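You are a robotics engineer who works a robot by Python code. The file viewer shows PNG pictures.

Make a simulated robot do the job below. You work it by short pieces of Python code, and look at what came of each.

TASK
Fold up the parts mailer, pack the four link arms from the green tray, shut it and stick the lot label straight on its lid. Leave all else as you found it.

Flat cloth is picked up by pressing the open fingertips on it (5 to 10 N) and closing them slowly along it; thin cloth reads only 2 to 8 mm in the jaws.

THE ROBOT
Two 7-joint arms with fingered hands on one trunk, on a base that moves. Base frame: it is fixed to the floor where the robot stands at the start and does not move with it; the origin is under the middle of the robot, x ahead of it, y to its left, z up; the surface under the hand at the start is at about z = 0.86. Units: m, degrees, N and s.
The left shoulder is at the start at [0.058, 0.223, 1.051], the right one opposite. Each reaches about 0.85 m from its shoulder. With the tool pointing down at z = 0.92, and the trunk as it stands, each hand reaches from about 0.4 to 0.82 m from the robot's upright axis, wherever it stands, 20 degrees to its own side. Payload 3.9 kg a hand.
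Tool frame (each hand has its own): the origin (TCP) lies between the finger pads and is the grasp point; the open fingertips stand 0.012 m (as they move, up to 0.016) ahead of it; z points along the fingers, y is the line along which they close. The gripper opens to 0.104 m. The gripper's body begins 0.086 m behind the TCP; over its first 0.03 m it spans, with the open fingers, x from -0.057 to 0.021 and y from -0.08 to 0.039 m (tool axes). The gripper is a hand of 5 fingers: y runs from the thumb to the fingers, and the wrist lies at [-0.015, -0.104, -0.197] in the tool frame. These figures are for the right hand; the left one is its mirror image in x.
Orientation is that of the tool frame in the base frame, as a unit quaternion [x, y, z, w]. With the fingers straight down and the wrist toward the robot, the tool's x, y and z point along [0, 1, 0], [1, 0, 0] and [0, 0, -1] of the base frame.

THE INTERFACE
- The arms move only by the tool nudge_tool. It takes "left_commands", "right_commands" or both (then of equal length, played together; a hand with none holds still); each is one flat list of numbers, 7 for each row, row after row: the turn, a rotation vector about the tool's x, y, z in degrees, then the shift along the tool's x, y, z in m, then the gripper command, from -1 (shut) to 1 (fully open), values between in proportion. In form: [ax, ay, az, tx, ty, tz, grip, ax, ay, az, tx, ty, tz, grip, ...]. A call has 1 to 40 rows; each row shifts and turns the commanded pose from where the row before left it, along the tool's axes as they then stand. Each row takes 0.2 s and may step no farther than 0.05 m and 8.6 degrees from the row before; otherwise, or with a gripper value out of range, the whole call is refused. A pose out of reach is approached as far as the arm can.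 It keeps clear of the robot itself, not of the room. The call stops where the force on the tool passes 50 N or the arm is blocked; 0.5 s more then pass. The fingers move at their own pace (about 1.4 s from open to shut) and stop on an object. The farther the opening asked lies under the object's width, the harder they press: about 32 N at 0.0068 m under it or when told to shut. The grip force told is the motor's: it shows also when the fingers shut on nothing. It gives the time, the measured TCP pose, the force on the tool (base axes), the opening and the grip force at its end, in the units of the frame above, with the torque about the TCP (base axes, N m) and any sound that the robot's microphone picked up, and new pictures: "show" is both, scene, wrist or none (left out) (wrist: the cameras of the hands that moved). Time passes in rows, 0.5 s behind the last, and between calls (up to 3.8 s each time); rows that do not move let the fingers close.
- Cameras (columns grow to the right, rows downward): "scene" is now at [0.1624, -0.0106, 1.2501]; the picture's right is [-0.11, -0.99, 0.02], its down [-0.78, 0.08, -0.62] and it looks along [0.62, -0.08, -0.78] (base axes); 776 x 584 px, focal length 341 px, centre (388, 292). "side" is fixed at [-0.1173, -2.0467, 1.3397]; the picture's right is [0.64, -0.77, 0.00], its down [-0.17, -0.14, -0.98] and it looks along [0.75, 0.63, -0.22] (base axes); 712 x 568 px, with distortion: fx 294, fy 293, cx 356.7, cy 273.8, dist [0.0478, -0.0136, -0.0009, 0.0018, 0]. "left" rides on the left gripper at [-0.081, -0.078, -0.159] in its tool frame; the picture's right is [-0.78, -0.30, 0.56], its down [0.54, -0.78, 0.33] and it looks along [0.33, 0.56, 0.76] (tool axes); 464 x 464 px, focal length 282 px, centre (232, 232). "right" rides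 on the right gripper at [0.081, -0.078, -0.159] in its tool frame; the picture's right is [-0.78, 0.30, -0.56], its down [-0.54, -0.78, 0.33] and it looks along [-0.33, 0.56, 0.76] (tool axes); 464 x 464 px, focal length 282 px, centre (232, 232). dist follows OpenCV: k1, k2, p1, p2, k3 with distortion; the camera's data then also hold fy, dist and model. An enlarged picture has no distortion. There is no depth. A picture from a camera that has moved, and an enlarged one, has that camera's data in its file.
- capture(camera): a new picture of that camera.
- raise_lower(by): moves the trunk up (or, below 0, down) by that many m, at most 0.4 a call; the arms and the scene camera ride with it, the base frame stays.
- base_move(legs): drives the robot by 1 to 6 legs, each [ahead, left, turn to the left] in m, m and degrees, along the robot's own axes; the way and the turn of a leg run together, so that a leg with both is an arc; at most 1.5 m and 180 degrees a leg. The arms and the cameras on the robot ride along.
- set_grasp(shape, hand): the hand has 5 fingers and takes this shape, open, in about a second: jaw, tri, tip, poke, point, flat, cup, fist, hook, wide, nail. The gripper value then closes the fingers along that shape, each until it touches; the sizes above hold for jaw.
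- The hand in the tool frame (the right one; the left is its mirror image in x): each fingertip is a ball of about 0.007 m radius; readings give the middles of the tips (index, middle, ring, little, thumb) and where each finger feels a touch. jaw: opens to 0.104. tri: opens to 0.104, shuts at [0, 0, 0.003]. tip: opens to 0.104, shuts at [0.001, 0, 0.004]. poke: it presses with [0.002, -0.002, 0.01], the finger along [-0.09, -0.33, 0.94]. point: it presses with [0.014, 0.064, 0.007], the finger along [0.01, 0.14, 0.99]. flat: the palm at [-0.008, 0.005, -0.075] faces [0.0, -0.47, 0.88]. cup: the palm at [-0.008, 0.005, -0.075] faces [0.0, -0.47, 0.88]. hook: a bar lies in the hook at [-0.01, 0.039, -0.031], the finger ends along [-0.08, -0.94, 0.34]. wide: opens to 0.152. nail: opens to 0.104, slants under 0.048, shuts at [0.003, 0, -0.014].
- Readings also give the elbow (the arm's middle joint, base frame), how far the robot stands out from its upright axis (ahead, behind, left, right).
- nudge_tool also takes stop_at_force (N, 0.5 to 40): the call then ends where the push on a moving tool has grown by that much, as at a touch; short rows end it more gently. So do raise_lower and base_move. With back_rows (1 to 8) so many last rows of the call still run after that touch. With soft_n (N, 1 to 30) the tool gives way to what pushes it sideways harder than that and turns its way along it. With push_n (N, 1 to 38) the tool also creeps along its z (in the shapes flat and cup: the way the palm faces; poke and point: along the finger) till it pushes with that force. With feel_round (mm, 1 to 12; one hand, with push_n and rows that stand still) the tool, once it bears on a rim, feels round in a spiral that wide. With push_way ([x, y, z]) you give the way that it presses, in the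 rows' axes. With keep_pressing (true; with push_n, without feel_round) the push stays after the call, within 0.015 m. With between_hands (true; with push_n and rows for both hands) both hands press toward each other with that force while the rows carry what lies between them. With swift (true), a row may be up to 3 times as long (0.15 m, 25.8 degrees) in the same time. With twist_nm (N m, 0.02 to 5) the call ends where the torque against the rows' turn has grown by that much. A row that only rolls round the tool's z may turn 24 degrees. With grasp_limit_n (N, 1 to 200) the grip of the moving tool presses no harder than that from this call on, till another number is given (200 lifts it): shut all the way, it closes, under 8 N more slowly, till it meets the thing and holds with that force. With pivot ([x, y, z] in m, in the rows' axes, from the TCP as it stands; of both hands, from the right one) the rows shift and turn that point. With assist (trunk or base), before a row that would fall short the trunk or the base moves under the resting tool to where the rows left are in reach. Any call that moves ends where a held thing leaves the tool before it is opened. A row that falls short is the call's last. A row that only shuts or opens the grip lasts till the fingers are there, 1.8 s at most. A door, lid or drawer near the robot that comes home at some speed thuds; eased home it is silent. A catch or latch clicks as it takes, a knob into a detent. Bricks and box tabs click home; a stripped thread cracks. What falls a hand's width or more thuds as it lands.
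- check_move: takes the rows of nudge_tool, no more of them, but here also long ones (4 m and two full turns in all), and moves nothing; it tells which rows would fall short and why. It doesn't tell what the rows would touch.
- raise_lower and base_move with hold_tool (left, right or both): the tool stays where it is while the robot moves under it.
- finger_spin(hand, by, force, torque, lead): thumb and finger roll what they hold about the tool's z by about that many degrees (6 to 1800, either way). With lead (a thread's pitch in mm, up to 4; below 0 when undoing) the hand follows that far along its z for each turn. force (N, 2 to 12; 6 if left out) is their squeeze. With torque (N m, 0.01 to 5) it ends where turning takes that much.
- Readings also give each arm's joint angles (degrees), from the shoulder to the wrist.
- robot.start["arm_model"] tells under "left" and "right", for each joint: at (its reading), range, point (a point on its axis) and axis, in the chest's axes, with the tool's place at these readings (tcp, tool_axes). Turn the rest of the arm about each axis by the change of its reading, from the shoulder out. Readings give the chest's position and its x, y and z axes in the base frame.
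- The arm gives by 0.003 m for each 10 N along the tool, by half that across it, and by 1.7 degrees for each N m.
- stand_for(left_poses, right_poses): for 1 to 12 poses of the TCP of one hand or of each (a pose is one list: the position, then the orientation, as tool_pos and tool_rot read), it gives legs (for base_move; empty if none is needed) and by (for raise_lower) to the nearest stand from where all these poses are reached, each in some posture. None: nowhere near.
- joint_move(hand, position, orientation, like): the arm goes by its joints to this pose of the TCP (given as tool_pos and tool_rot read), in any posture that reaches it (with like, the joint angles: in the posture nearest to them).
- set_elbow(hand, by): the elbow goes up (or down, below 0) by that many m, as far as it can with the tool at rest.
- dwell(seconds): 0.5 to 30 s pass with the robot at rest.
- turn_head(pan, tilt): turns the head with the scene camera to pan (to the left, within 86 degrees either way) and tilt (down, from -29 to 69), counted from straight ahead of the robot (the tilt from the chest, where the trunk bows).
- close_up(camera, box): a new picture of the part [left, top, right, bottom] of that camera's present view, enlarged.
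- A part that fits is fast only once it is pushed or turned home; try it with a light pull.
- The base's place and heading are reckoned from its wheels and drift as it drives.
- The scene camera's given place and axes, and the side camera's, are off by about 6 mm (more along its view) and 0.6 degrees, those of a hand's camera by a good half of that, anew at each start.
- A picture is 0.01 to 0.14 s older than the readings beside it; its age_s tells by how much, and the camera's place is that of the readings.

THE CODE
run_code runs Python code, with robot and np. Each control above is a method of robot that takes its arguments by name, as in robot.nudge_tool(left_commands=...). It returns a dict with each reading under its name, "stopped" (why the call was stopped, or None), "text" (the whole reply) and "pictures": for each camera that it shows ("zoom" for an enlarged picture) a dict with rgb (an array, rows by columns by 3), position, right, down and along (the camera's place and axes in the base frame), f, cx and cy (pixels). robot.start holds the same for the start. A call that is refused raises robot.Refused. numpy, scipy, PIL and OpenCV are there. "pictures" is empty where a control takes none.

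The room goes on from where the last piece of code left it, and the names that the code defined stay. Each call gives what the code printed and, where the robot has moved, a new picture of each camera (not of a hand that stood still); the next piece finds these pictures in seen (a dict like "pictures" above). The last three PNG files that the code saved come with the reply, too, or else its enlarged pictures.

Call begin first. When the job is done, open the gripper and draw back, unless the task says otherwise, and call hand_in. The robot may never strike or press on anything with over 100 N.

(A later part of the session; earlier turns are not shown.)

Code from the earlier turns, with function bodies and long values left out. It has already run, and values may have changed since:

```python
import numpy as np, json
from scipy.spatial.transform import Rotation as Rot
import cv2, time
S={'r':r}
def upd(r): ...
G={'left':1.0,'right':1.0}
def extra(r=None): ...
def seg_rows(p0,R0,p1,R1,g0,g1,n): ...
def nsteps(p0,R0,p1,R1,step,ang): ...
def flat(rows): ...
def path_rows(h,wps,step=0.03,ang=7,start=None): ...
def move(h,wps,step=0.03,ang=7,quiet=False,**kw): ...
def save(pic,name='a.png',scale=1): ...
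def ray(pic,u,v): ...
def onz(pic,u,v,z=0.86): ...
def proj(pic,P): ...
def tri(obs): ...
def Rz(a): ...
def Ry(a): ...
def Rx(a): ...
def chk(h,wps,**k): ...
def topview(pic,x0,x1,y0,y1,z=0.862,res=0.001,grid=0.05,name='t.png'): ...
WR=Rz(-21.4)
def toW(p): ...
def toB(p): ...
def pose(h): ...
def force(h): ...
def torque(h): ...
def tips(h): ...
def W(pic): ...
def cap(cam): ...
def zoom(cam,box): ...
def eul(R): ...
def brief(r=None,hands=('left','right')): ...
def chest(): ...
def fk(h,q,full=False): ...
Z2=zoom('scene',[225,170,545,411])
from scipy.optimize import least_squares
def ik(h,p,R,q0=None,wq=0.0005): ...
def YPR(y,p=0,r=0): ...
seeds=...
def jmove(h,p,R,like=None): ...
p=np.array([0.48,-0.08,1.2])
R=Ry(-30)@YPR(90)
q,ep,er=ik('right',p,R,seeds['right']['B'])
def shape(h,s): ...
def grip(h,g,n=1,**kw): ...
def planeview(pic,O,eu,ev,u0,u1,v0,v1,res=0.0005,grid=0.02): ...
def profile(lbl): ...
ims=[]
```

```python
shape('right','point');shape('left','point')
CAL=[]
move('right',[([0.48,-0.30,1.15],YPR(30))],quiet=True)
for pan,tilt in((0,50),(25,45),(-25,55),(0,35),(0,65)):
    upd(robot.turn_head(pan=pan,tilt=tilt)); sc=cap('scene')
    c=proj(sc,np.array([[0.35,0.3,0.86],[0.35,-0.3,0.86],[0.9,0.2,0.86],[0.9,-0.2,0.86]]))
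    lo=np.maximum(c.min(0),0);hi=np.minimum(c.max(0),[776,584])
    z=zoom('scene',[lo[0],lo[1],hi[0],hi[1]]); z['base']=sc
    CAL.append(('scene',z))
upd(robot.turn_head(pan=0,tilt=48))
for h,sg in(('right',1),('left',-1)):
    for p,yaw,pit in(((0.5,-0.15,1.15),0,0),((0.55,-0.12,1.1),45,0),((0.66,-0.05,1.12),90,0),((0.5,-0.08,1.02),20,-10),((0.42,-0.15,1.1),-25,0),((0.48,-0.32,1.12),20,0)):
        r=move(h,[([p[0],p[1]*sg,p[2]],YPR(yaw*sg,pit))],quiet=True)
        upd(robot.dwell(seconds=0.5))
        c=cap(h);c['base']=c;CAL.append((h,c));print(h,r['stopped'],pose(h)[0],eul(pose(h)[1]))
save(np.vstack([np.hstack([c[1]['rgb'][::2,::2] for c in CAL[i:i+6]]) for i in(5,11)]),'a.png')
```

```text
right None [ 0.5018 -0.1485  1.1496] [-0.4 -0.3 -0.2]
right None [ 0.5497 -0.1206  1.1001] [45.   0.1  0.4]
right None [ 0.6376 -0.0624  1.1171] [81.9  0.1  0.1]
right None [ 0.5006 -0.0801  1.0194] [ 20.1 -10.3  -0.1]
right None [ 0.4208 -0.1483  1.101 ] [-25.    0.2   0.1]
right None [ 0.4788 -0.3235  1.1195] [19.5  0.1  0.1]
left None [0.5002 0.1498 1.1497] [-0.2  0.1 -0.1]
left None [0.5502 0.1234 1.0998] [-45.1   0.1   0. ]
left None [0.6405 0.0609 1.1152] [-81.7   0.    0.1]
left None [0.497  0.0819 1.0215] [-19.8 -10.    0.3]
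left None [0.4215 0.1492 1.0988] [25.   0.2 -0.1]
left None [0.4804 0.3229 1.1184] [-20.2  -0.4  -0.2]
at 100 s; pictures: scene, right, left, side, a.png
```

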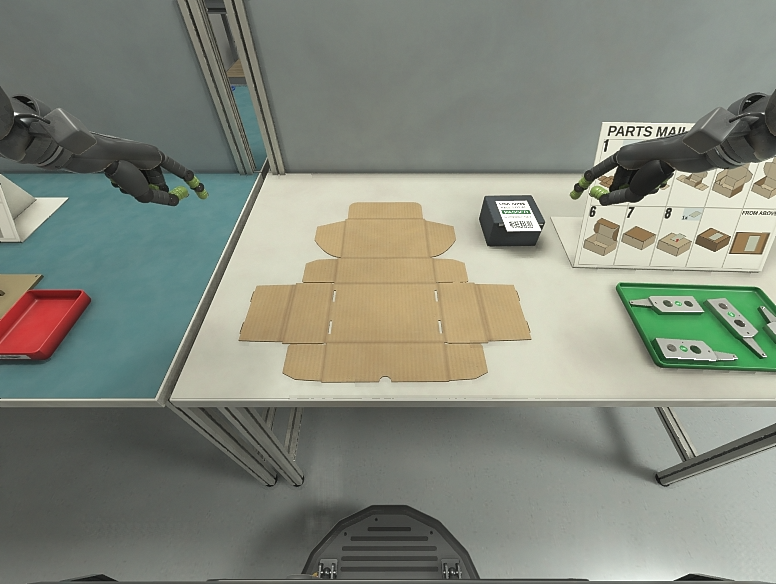

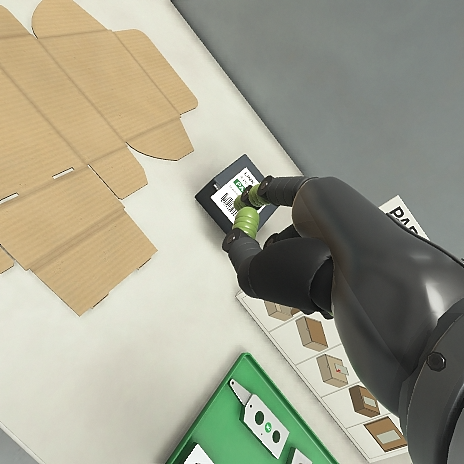

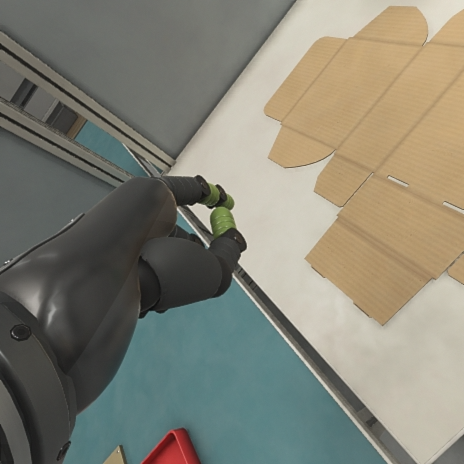

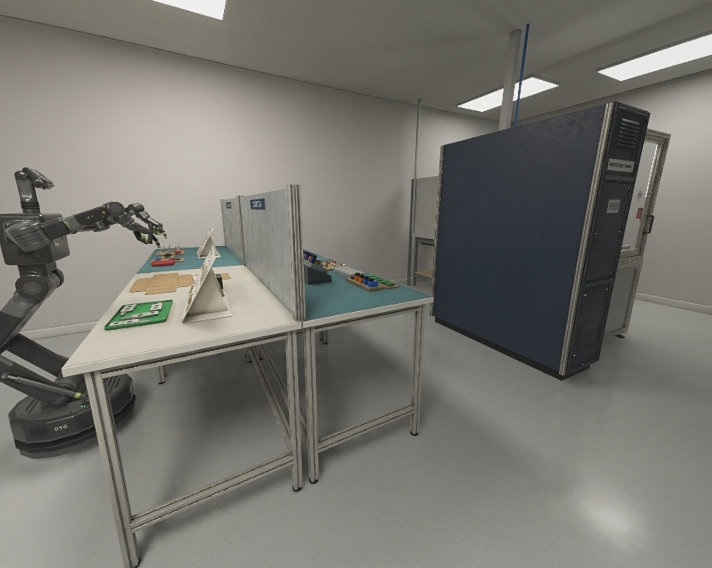

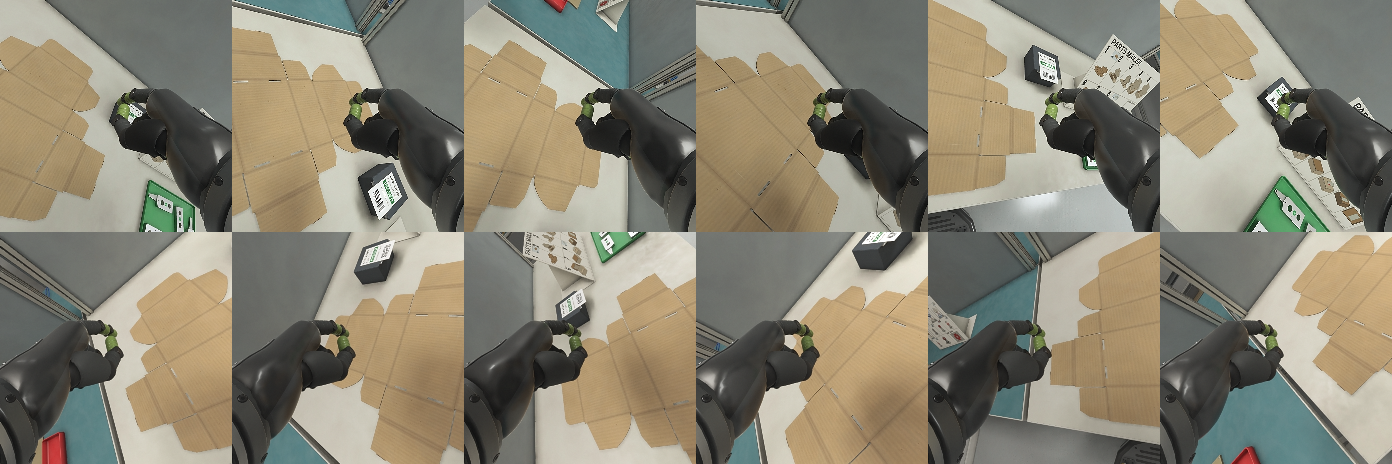

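```python
def chroma(pic):
    a=pic['rgb'].astype(np.float32); return a[...,0]-a[...,2]
def patch(pic,ch,P,half,res=0.0005):
    s=np.arange(-half,half+1)*res
    X,Y=np.meshgrid(P[0]+s,P[1]+s,indexing='ij')
    uv=proj(pic,np.stack([X.ravel(),Y.ravel(),np.full(X.size,P[2])],1)).astype(np.float32).reshape(X.shape+(2,))
    ok=uv.min()>1 and uv[...,0].max()<ch.shape[1]-2 and uv[...,1].max()<ch.shape[0]-2
    return cv2.remap(ch,uv[...,0],uv[...,1],cv2.INTER_CUBIC,borderMode=cv2.BORDER_REPLICATE),ok
def px2(u,v): return np.array([0.95-v*0.0006,0.32-u*0.0006,0.862])
FP=[px2(*a) for a in[(59,609),(59,845),(997,607),(997,843),(220,494),(833,493),(233,267),(819,266),(368,97),(683,97),(355,215),(698,215),(528,975),(222,960),(833,958),(220,597),(833,595),(220,857),(833,857),(345,660),(345,793),(709,660),(709,793),(310,462),(745,462)]]
FP=np.array(FP);ref=chroma(Z2)
OBS=[]
for i,(cam,pic) in enumerate(CAL):
    ch=chroma(pic)
    for j,P in enumerate(FP):
        hh=40 if j>=19 and j<23 else 26
        t,ok=patch(Z2,ref,P,hh); _,ok2=patch(pic,ch,P,hh+8); s,_=patch(pic,ch,P,hh+34)
        if not ok2: continue
        m=cv2.matchTemplate(cv2.GaussianBlur(s,(0,0),2),cv2.GaussianBlur(t,(0,0),2),cv2.TM_CCOEFF_NORMED)
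        a,b=np.unravel_index(m.argmax(),m.shape)
        if m.max()<0.9 or min(a,b)==0 or max(a,b)==m.shape[0]-1: continue
        da=0.5*(m[a-1,b]-m[a+1,b])/(m[a-1,b]-2*m[a,b]+m[a+1,b]);db=0.5*(m[a,b-1]-m[a,b+1])/(m[a,b-1]-2*m[a,b]+m[a,b+1])
        Q=P+np.array([a+da-34,b+db-34,0])*0.0005
        OBS.append((i,j,proj(pic,Q)))
print(len(OBS),[sum(o[0]==i for o in OBS) for i in range(len(CAL))])
def corr(pic,x):
    M=np.array([pic['right'],pic['down'],pic['along']]).T
    q=dict(pic);q['position']=pic['position']+M@x[:3];M2=M@Rot.from_rotvec(x[3:6]).as_matrix()
    q['right'],q['down'],q['along']=M2.T;return q
ci={'scene':0,'right':1,'left':2}
def resid(x):
    pics=[corr(p,x[ci[c]*6:ci[c]*6+6]) for c,p in CAL]
    z=x[18];pts=x[19:].reshape(-1,2)
    out=[]
    for i,j,uv in OBS:
        P=np.r_[pts[j],z];d=np.linalg.norm(P-pics[i]['position'])
        out+=list((proj(pics[i],P)-uv)/pics[i]['f']*d/0.0008)
    sg=np.array([.006]*3+[.01]*3+([.0035]*3+[.006]*3)*2)
    return np.r_[out,x[:18]/sg,(x[19:]-FP[:,:2].ravel())/0.05]
x0=np.r_[np.zeros(18),0.862,FP[:,:2].ravel()]
sol=least_squares(resid,x0,loss='soft_l1',x_scale=0.003)
x=sol.x;print(np.median(abs(resid(x0)[:2*len(OBS)]))*.8,np.median(abs(resid(x)[:2*len(OBS)]))*.8)
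print(x[:18].reshape(3,6),x[18]);print((x[19:].reshape(-1,2)-FP[:,:2]))
```

```text
289 [25, 25, 25, 25, 25, 15, 15, 15, 13, 12, 12, 15, 15, 15, 13, 12, 12]
3.5474031373135717 0.20360968271045332
[[-0.0038  0.0023 -0.0101 -0.0051 -0.0001 -0.0004]
 [ 0.0004  0.0016 -0.0063  0.0023 -0.002   0.0066]
 [-0.0014  0.0017 -0.0054 -0.0051 -0.0018 -0.0008]] 0.862138347906339
[[-0.0083  0.0057]
 [-0.0086  0.0061]
 [-0.0078  0.0022]
 [-0.0083  0.0018]
 [-0.008   0.005 ]
 [-0.0078  0.0031]
 [-0.0084  0.0047]
 [-0.0082  0.0036]
 [-0.0087  0.0043]
 [-0.0089  0.0036]
 [-0.0085  0.0043]
 [-0.0081  0.0036]
 [-0.009   0.0039]
 [-0.0092  0.0053]
 [-0.0087  0.0024]
 [-0.0084  0.0048]
 [-0.0079  0.003 ]
 [-0.0087  0.0054]
 [-0.0082  0.0025]
 [-0.0079  0.0046]
 [-0.0082  0.0048]
 [-0.0079  0.0033]
 [-0.0083  0.003 ]
 [-0.0081  0.0047]
 [-0.0078  0.0029]]
at 100 s; pictures: none, as the robot has not moved
```

```python
CX={c:x[ci[c]*6:ci[c]*6+6].copy() for c in ci};CX['side']=np.zeros(6)
FPc=np.c_[x[19:].reshape(-1,2),np.full(len(FP),x[18])]
def cap(cam): return corr(W(robot.capture(camera=cam)['pictures'][cam]),CX[cam])
def zoom(cam,box): return corr(W(robot.close_up(camera=cam,box=[int(round(b)) for b in box])['pictures']['zoom']),CX[cam])
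def sn(cam): return corr(W(seen[cam]),CX[cam])
Z2c=corr(Z2,CX['scene'])
for nm,a in dict(baseFL=(334,853),baseFR=(720,853),baseBL=(334,599),baseBR=(720,599),frontL=(341,989),frontR=(715,988),lidhL=(351,463),lidhR=(701,463),tuckhL=(351,213),tuckhR=(701,213),tuckend=(525,88),outL=(199,720),rimL=(189,720),innerL=(58,720),outR=(855,720),rimR=(866,720),innerR=(997,720),tableedge=(525,1039)).items():
    uv=proj(Z2,px2(*a));print(nm,onz(Z2c,*uv,z=0.862))
def tipoff(h,i=0): return np.array(S['r'][h+'_fingertips'][i])
def at(h,tip,R,off=None): 
    off=tipoff(h) if off is None else np.array(off)
    return (np.array(tip,float)-R@off,R)
def touch(h,d,f=3,step=0.004,**kw):
    p,R=pose(h); return move(h,[(p+np.array(d),R)],step=step,stop_at_force=f,**kw)
R=YPR(-60,15)
move('left',[at('left',[0.53,0.07,0.95],R),at('left',[0.53,0.07,0.885],R)])
touch('left',[0,0,-0.03],2);print(tips('left')[0])
R=YPR(40,10)
move('right',[at('right',[0.39,-0.23,0.95],R),at('right',[0.39,-0.23,0.885],R)])
touch('right',[0,0,-0.03],2);print(tips('right')[0])
```

```text
baseFL [0.4297 0.1244 0.862 ]
baseFR [ 0.4298 -0.1091  0.862 ]
baseBL [0.5825 0.1242 0.862 ]
baseBR [ 0.5827 -0.1089  0.862 ]
frontL [0.3476 0.1202 0.862 ]
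frontR [ 0.3483 -0.1061  0.862 ]
lidhL [0.6642 0.1139 0.862 ]
lidhR [ 0.6643 -0.0973  0.862 ]
tuckhL [0.8141 0.1138 0.862 ]
tuckhR [ 0.8142 -0.0971  0.862 ]
tuckend [0.8889 0.009  0.862 ]
outL [0.5097 0.2059 0.862 ]
rimL [0.5097 0.2119 0.862 ]
innerL [0.5097 0.2911 0.862 ]
outR [ 0.5099 -0.1905  0.862 ]
rimR [ 0.5099 -0.1972  0.862 ]
innerR [ 0.51   -0.2764  0.862 ]
tableedge [0.3175 0.0088 0.862 ]
t 102.6 stopped: None
  left p [0.5111 0.1287 0.9027] ypr [-59.7  15.3  -0.2] F [-0.1  0.2  0.4] T [-0.01 -0.04  0.03] w 0.0 ff 0.1 J [ 74  35 -79  86  80 -68 -12]
  > left joints allow a turn about the tool's z of: [80.0, -180.0]
t 104.4 stopped: stopped in row 7 (left hand): the force on the tool changed by as much as was asked; the commanded pose now lies on the row's line, as far along as the tool got
  left p [0.5106 0.1278 0.886 ] ypr [-59.8  15.2  -0.1] F [-0.5  0.8  0.5] T [-0.06 -0.01 -0.04] w 0.0 ff 0.1 J [ 72  35 -79  85  79 -67 -12]
  > left_touch: [[-0.0112, 0.0687, 0.0043], -, -, -, -]
  > left joints allow a turn about the tool's z of: [80.0, -180.0]
  > stopped in row 7 (left hand): the force on the tool changed by as much as was asked; the commanded pose now lies on the row's line, as far along as the tool got
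[0.5291 0.068  0.8691]
t 107.5 stopped: None
  right p [ 0.3516 -0.2801  0.8959] ypr [39.9 10.  -0.1] F [-1.  -0.1  0.1] T [ 0.   -0.01  0.01] w 0.0 ff 0.0 J [ 61  78 -78 126  70 -53  10]
  > left_touch: [[-0.0113, 0.0676, 0.0046], -, -, -, -]
  > right joints allow a turn about the tool's z of: [140.0, -190.0]
t 109.5 stopped: stopped in row 7 (right hand): the force on the tool changed by as much as was asked; the commanded pose now lies on the row's line, as far along as the tool got
  right p [ 0.3526 -0.2793  0.8772] ypr [39.8  9.8  0. ] F [0.8 0.4 1.2] T [ 0.05 -0.04 -0.02] w 0.096 ff 0.0 J [ 60  77 -81 124  67 -50  11]
  > right_touch: [[0.0121, 0.0664, 0.0065], -, -, -, -]
  > right joints allow a turn about the tool's z of: [140.0, -190.0]
  > stopped in row 7 (right hand): the force on the tool changed by as much as was asked; the commanded pose now lies on the row's line, as far along as the tool got
[ 0.391  -0.2297  0.8667]
at 110 s; pictures: scene, right, left, side
```

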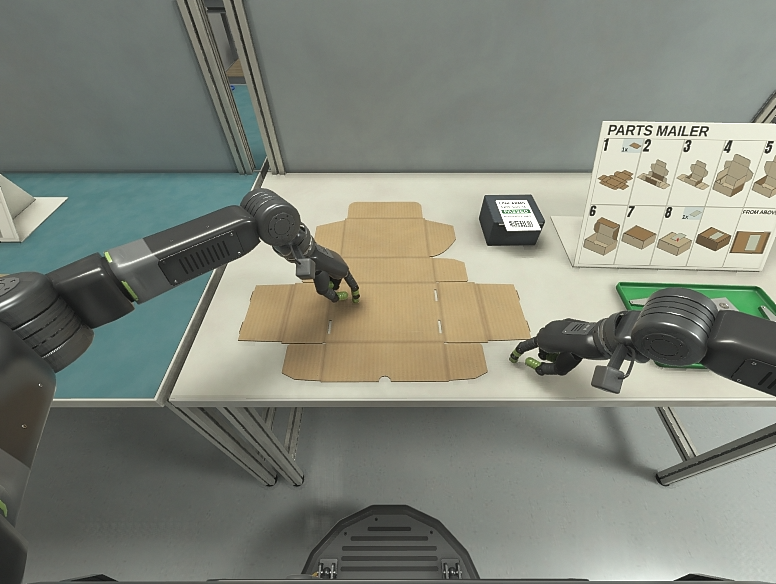

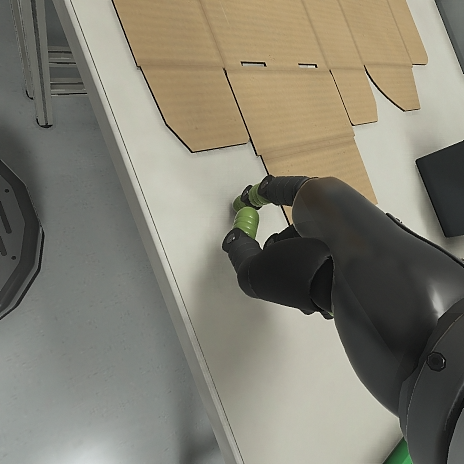

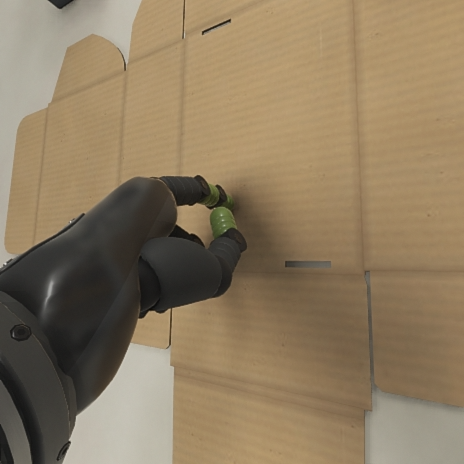

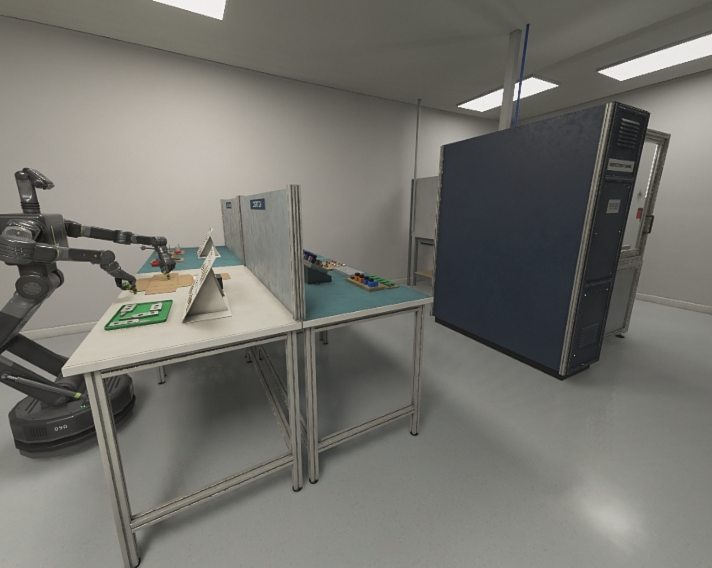

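```python
def hold(h,n=6,**kw):
    r=upd(robot.nudge_tool(**{h+'_commands':flat([[0,0,0,0,0,0,G[h]]]*4)},push_n=n,keep_pressing=True,push_way=[float(a) for a in pose(h)[1].T@np.array([0,0,-1.])],**kw));brief(r,(h,));extra(r);return r
def rel(h,d,**kw):
    p,R=pose(h); return move(h,[(p+np.array(d),R)],**kw)
def extra(r=None):
    r=r or S['r']
    base=set(robot.start.keys())
    for l in r['text'].split('\n'):
        if l.split(':')[0] not in base and 'joints allow' not in l and not l.startswith('stopped in'): print('  >',l)
rel('left',[0,0,0.02],quiet=True)
R=YPR(-85,10)
move('left',[at('left',[0.515,0.05,0.885],R)])
touch('left',[0,0,-0.03],2);hold('left',7)
rel('right',[0,0,0.05],quiet=True)
shape('right','nail');grip('right',-0.15)
print(S['r']['right_fingertips'])
R=YPR(20,-6)
move('right',[at('right',[0.332,-0.06,0.92],R,tipoff('right',4)),at('right',[0.332,-0.06,0.885],R,tipoff('right',4))])
touch('right',[0,0,-0.03],2);print(tips('right'))
def look(cam,P,w=120,name=None,scale=1):
    sc=cap(cam);c=proj(sc,np.array(P,float));H,Wd=sc['rgb'].shape[:2];hh=w*H/Wd
    c=np.clip(c,[w/2,hh/2],[Wd-w/2,H-hh/2])
    z=zoom(cam,[c[0]-w/2,c[1]-hh/2,c[0]+w/2,c[1]+hh/2])
    if name: save(z,name,scale)
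    return z
look('right',tips('right')[4],120,'a.png')
```

```text
t 112.3 stopped: None
  left p [0.5239 0.1137 0.8961] ypr [-85.1   9.8   0.2] F [-0.3  0.2  0.4] T [-0.01  0.01 -0.02] w 0.0961 ff 0.1 J [ 71  31 -75  75  91 -70 -46]
  > right_touch: [[0.0128, 0.0643, 0.0058], -, -, -, -]
t 114.0 stopped: stopped in row 6 (left hand): the force on the tool changed by as much as was asked; the commanded pose now lies on the row's line, as far along as the tool got
  left p [0.5225 0.1137 0.8808] ypr [-84.9   9.9   0.2] F [ 0.2  0.4 -0.9] T [-0.01 -0.    0.03] w 0.0961 ff 0.1 J [ 69  31 -75  74  91 -69 -47]
  > left_touch: [[-0.013, 0.0643, 0.006], -, -, -, -]
t 114.9 stopped: None
  left p [0.5235 0.1126 0.8781] ypr [-84.7   9.2   0.1] F [-0.5  1.9  6.9] T [-0.4   0.05 -0.05] w 0.0961 ff 0.0 J [ 69  30 -74  74  91 -68 -48]
  > left_mean force: [0.75, 1.43, 4.73]
  > left_still pressing with: 7
  > left_touch: [[-0.0135, 0.0673, 0.0044], -, -, -, -]
  > right_mean force: [-0.14, -0.46, 0.7]
  > right_touch: [[0.0137, 0.0635, 0.0069], -, -, -, -]
[[-0.0003, 0.0287, -0.0141], [-0.0094, -0.005, -0.0474], [-0.0246, -0.0068, -0.0554], [-0.0366, -0.0083, -0.0616], [0.0009, -0.0298, -0.0146]]
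t 122.2 stopped: None
  right p [ 0.3617 -0.0501  0.8749] ypr [20.3 -6.  -0.1] F [-0.2  0.5  0. ] T [0.05 0.01 0.  ] w 0.0441 ff 0.1 J [ 52  38 -83 130  14 -80  70]
  > left_still pressing with: 7
  > left_touch: [[-0.0146, 0.0676, 0.0052], -, -, -, -]
t 124.1 stopped: stopped in row 7 (right hand): the force on the tool changed by as much as was asked; the commanded pose now lies on the row's line, as far along as the tool got
  right p [ 0.3618 -0.0503  0.8559] ypr [20.3 -5.9 -0. ] F [ 0.2 -0.5  0.7] T [ 0.04 -0.01  0.01] w 0.0441 ff 0.0 J [ 50  38 -85 128  12 -78  71]
  > left_still pressing with: 7
  > left_touch: [[-0.0134, 0.0682, 0.0051], -, -, -, -]
  > right_touch: [-, -, -, -, [-0.003, -0.0336, -0.0065]]
[[ 0.3873 -0.0412  0.8729]
 [ 0.3558 -0.0625  0.9025]
 [ 0.3586 -0.0776  0.9103]
 [ 0.3607 -0.0883  0.9158]
 [ 0.3317 -0.0605  0.868 ]]
at 124 s; pictures: scene, right, left, side, a.png
```

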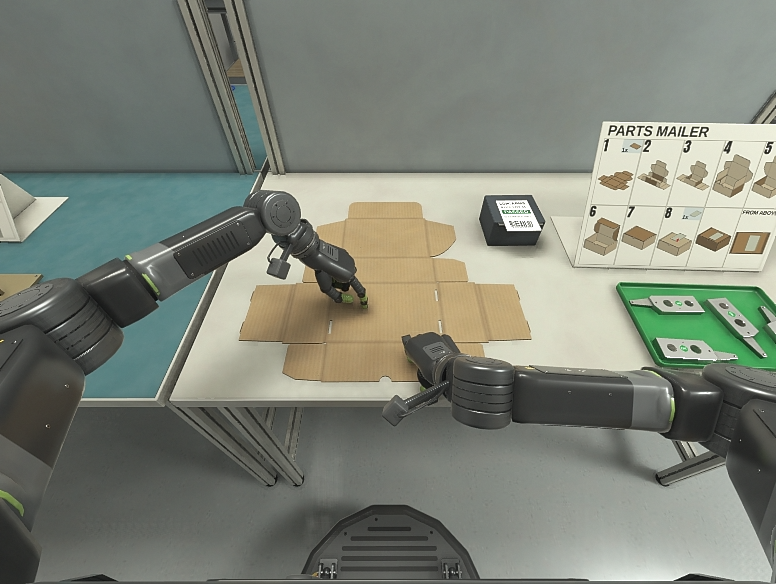

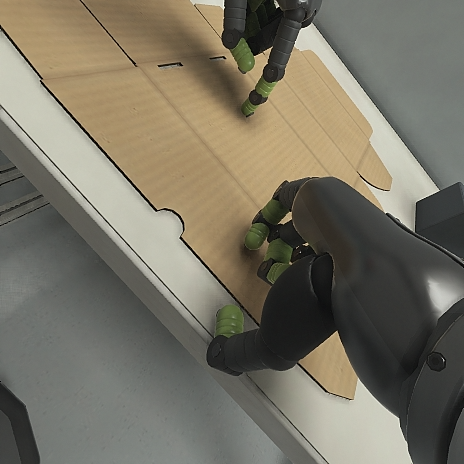

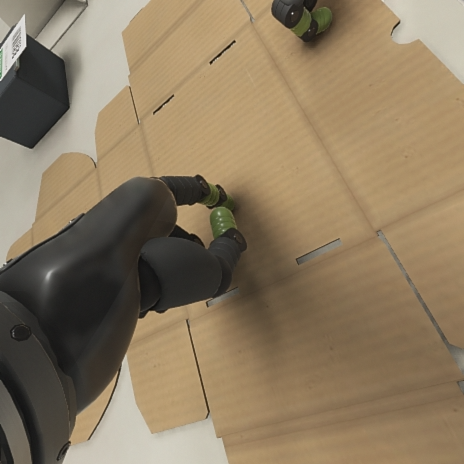

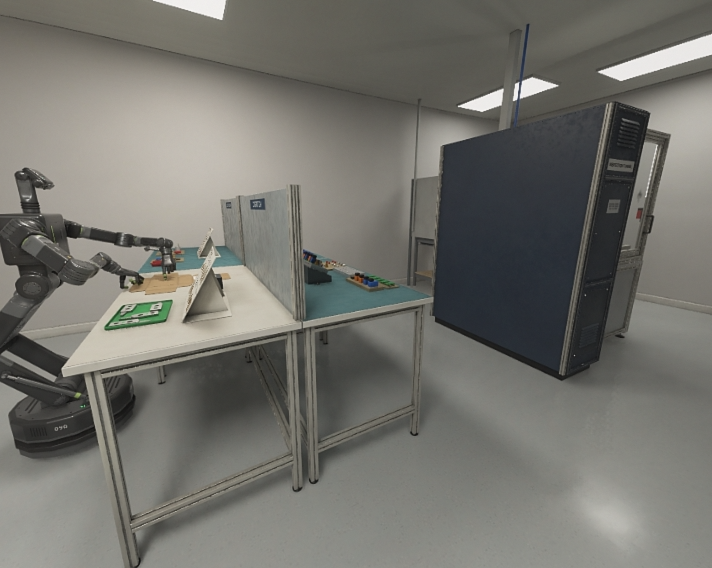

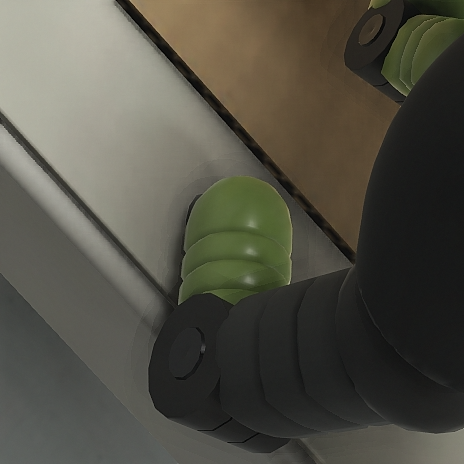

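```python
def slide(h,d,n=2,step=0.002,**kw):
    p,R=pose(h)
    return move(h,[(p+np.array(d),R)],step=step,push_n=n,push_way=[float(a) for a in R.T@np.array([0,0,-1.])],**kw)
ims=[]
for d in (0.008,0.003,0.003):
    slide('right',[d,0,0],2);print(tips('right')[4],tips('left')[0])
    ims.append(look('right',tips('right')[4],120)['rgb'])
save(np.hstack(ims),'a.png')
```

```text
t 125.3 stopped: None
  right p [ 0.3693 -0.0505  0.8576] ypr [20.3 -5.9 -0. ] F [-0.5 -0.4  2.9] T [-0.05  0.07  0.  ] w 0.0444 ff 0.0 J [ 51  38 -84 127  13 -77  70]
  > left_still pressing with: 7
  > left_touch: [[-0.0136, 0.0676, 0.0051], -, -, -, -]
  > right_touch: [-, -, -, -, [-0.0037, -0.0329, -0.0064]]
[ 0.3392 -0.0608  0.8697] [0.5134 0.0511 0.8684]
t 126.2 stopped: None
  right p [ 0.3715 -0.0484  0.8556] ypr [20.3 -5.9 -0. ] F [-1.2 -0.8  2.4] T [-0.03  0.1  -0.05] w 0.0444 ff 0.0 J [ 51  38 -84 127  13 -76  70]
  > left_still pressing with: 7
  > left_touch: [[-0.0145, 0.0693, 0.0047], -, -, -, -]
  > right_touch: [-, -, -, -, [-0.003, -0.0329, -0.0069]]
[ 0.3413 -0.0587  0.8677] [0.5132 0.051  0.8689]
t 127.1 stopped: None
  right p [ 0.3738 -0.0499  0.8555] ypr [20.3 -5.9 -0. ] F [-2.7  0.5  3.7] T [-0.06  0.09 -0.04] w 0.0447 ff 0.1 J [ 51  37 -84 126  14 -76  70]
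  > left_still pressing with: 7
  > left_touch: [[-0.014, 0.0677, 0.0051], -, -, -, -]
  > right_touch: [-, -, -, -, [-0.0021, -0.0285, -0.0075]]
[ 0.3434 -0.0596  0.868 ] [0.5134 0.0502 0.8694]
at 127 s; pictures: scene, right, side, a.png
```

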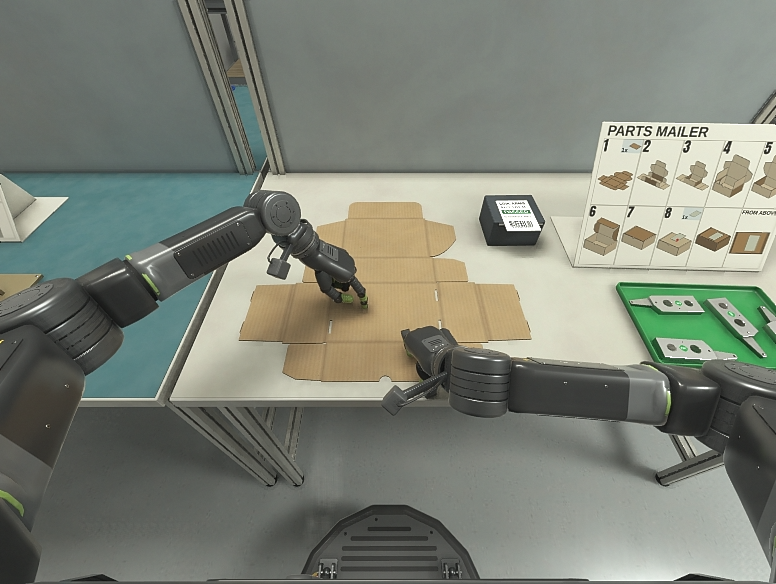

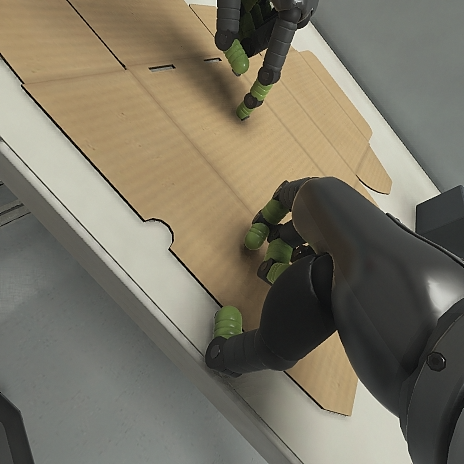

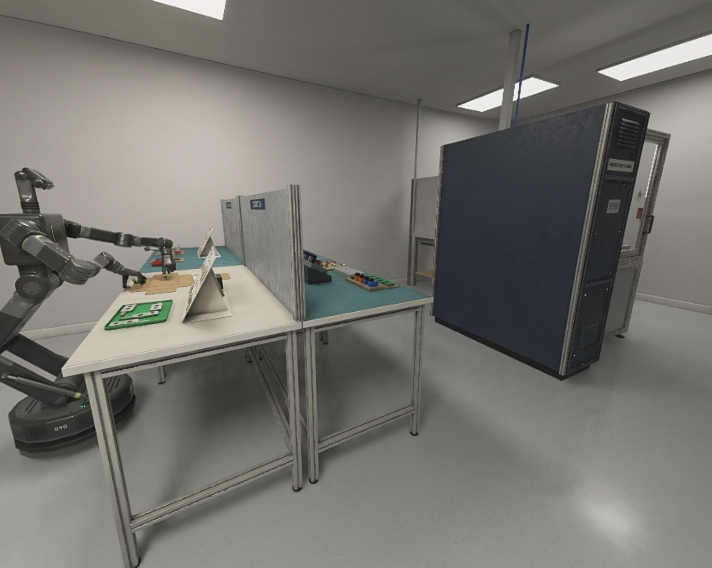

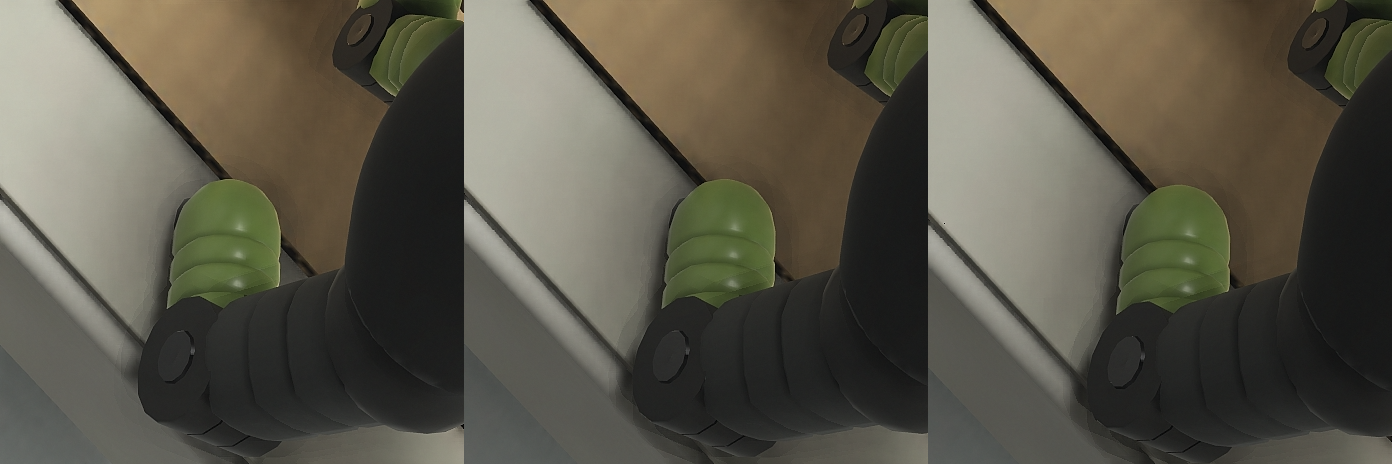

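```python
ims=[]
for d in ([0.002,0,0.005],[0.001,0,0.007]):
    rel('right',d,step=0.002);print(tips('right')[4],tips('left')[0])
    ims.append(look('right',tips('right')[4],160)['rgb'])
save(np.hstack(ims),'a.png')
```

```text
t 128.2 stopped: None
  right p [ 0.3767 -0.0501  0.8604] ypr [20.1 -6.  -0.1] F [-3.2 -0.6 -0.6] T [-0.   -0.04 -0.04] w 0.0443 ff 0.0 J [ 51  38 -84 126  14 -76  70]
  > left_still pressing with: 7
  > left_touch: [[-0.0146, 0.0671, 0.0047], -, -, -, -]
  > right_touch: [-, -, -, -, [-0.0034, -0.0245, -0.0066]]
[ 0.3475 -0.06    0.8722] [0.5153 0.0507 0.8683]
t 129.4 stopped: None
  right p [ 0.3795 -0.0497  0.8683] ypr [20.3 -6.   0.1] F [ 0.1  0.2 -0.3] T [-0.02  0.01 -0.01] w 0.0443 ff 0.1 J [ 52  37 -83 127  15 -77  69]
  > left_still pressing with: 7
  > left_touch: [[-0.0136, 0.0691, 0.0046], -, -, -, -]
[ 0.3507 -0.0595  0.8805] [0.5174 0.0515 0.8677]
at 129 s; pictures: scene, right, left, side, a.png
```

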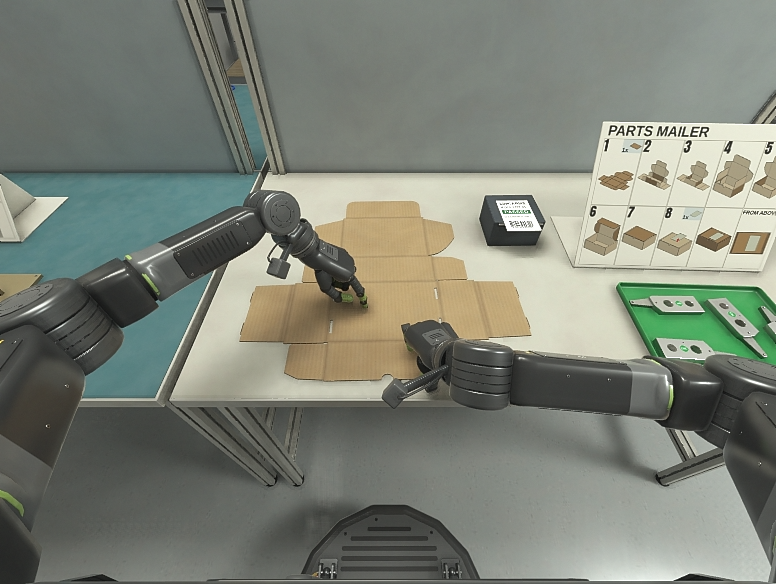

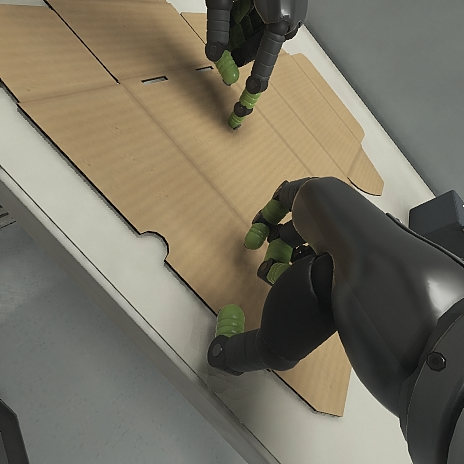

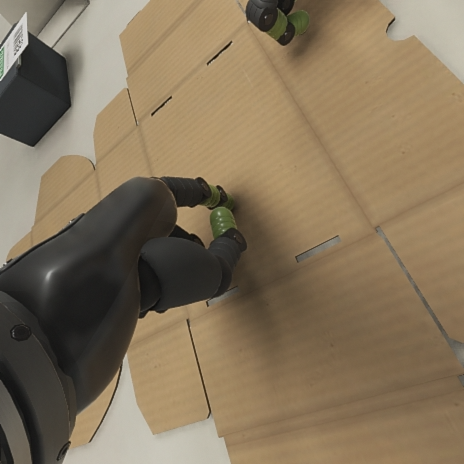

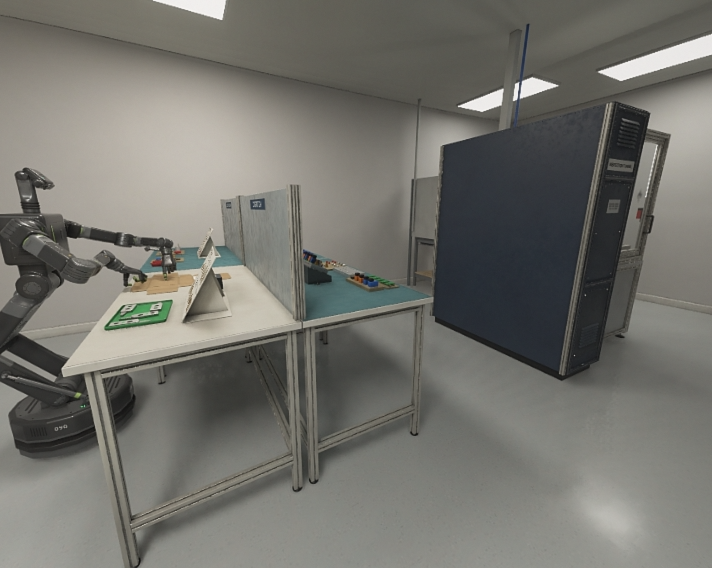

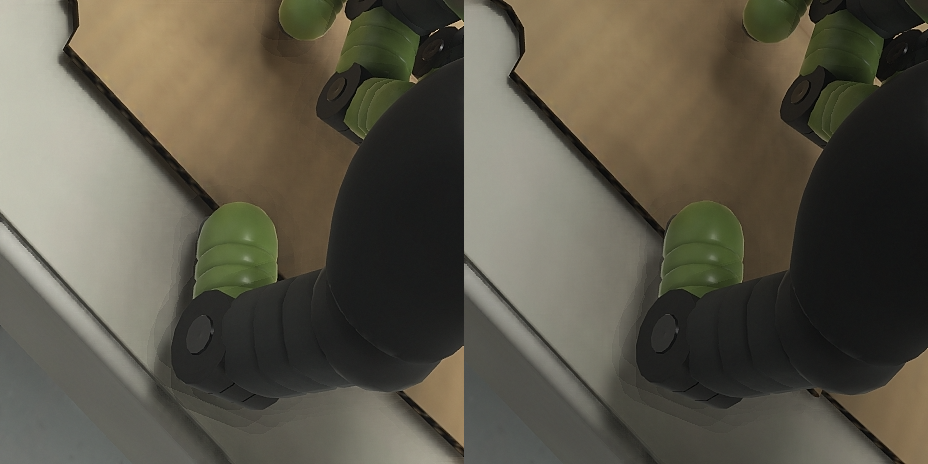

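```python
A_,B_,HW,LID,RIM,INN=0.0765,0.1167,0.0817,0.150,0.0064,0.0792
BX=dict(x=0.5062,y=0.0076,z=0.862,yaw=0.,pitch=0.,roll=0.,F=0.,B=0.,lid=0.,tuck=0.,wL=0.,wR=0.,eFL=0.,eFR=0.,eBL=0.,eBR=0.,sL=0.,sR=0.,rL=0.,rR=0.,iL=0.,iR=0.)
def T(R=None,t=(0,0,0)):
    M=np.eye(4);M[:3,3]=t
    if R is not None:M[:3,:3]=R
    return M
def child(M,o,dirdeg,ang): return M@T(Rz(dirdeg),o)@T(Ry(-ang))
def panels(b=None):
    b=b or BX;P={}
    M0=T(Rz(b['yaw'])@Ry(b['pitch'])@Rx(b['roll']),(b['x'],b['y'],b['z']))
    P['base']=(M0,[(-A_,-B_),(A_,-B_),(A_,B_),(-A_,B_)])
    w=0.1132
    F=child(M0,(-A_,0,0),180,b['F']);P['F']=(F,[(0,-w),(HW,-w),(HW,-.011),(HW-.011,0),(HW,.011),(HW,w),(0,w)])
    Bk=child(M0,(A_,0,0),0,b['B']);P['B']=(Bk,[(0,-w),(HW,-w),(HW,w),(0,w)])
    ear=[(0,.003),(.068,.003),(.0715,.0065),(.0715,.063),(.046,.076),(0,.0795)]
    for nm,M,s in(('eFL',F,-1),('eFR',F,1),('eBL',Bk,1),('eBR',Bk,-1)):
        P[nm]=(child(M,(0,s*w,0),90*s,b[nm]),[(a,-s*c) for a,c in ear])
    L=child(Bk,(HW,0,0),0,b['lid']);l=0.1055;P['lid']=(L,[(0,-l),(LID,-l),(LID,l),(0,l)])
    wing=[(0,.002),(.012,.0035),(.028,.011),(.045,.027),(.0712,.065),(.0712,.118),(0,.143)]
    for nm,s in(('wL',1),('wR',-1)): P[nm]=(child(L,(0,s*l,0),90*s,b[nm]),[(a,-s*c) for a,c in wing])
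    P['tuck']=(child(L,(LID,0,0),0,b['tuck']),[(0,-.1),(.056,-.1),(.069,-.094),(.0748,-.081),(.0748,.081),(.069,.094),(.056,.1),(0,.1)])
    for s,c in((1,'L'),(-1,'R')):
        O=child(M0,(0,s*B_,0),90*s,b['s'+c]);P['s'+c]=(O,[(0,-.078),(HW,-.078),(HW,.078),(0,.078)])
        Rm=child(O,(HW,0,0),0,b['r'+c]);P['r'+c]=(Rm,[(0,-.074),(RIM,-.074),(RIM,.074),(0,.074)])
        P['i'+c]=(child(Rm,(RIM,0,0),0,b['i'+c]),[(0,-.074),(INN,-.071),(INN,.071),(0,.074)])
    return P
def pp(nm,a,c,n=0,b=None):
    return (panels(b)[nm][0]@np.array([a,c,n,1.]))[:3]
def poly(P,nm): M,pl=P[nm];return np.array([(M@np.array([a,c,0,1.]))[:3] for a,c in pl])
def overlay(pic,b=None,scale=1,only=None):
    im=np.ascontiguousarray(pic['rgb']).copy()
    if scale!=1: im=cv2.resize(im,None,fx=scale,fy=scale,interpolation=cv2.INTER_CUBIC)
    P=panels(b)
    for nm in (only or P):
        Q=poly(P,nm)
        if ((Q-pic['position'])@pic['along']).min()<0.02: continue
        uv=(proj(pic,Q)+0.5)*scale-0.5
        cv2.polylines(im,[np.round(uv*16).astype(np.int32)],True,(0,255,255) if nm[0] in 'ewi' else (255,0,0),1,cv2.LINE_AA,4)
    return im
def fit(obs,keys,b=None,show=True):
    b=dict(b or BX);sc=np.array([0.01 if k in 'xyz' else 5. for k in keys]);x0=np.array([b[k] for k in keys])
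    def f(x):
        b.update(dict(zip(keys,x0+x*sc)));P=panels(b);o=[]
        for pic,nm,loc,uv in obs:
            Q=(P[nm][0]@np.array([loc[0],loc[1],0,1.]))[:3]
            o+=list((proj(pic,Q)-np.array(uv))/pic['f']*np.linalg.norm(Q-pic['position'])*1000)
        return np.r_[o,x*0.02]
    s=least_squares(f,np.zeros(len(keys)));e=f(s.x)
    if show: print({k:round(float(b[k]),4 if k in 'xyz' else 1) for k in keys},'err mm',np.abs(e[:-len(keys)]).max().round(1))
    return b
def fitbase(pics,keys=('x','y','yaw')): pass
rel('right',[-0.015,0,0.0],quiet=True)
ZR=cap('right');ZL=cap('left')
save(overlay(ZR,scale=2),'a.png');save(overlay(ZL,scale=2),'b.png')
```

```text
at 130 s; pictures: scene, right, left, side, a.png, b.png
```

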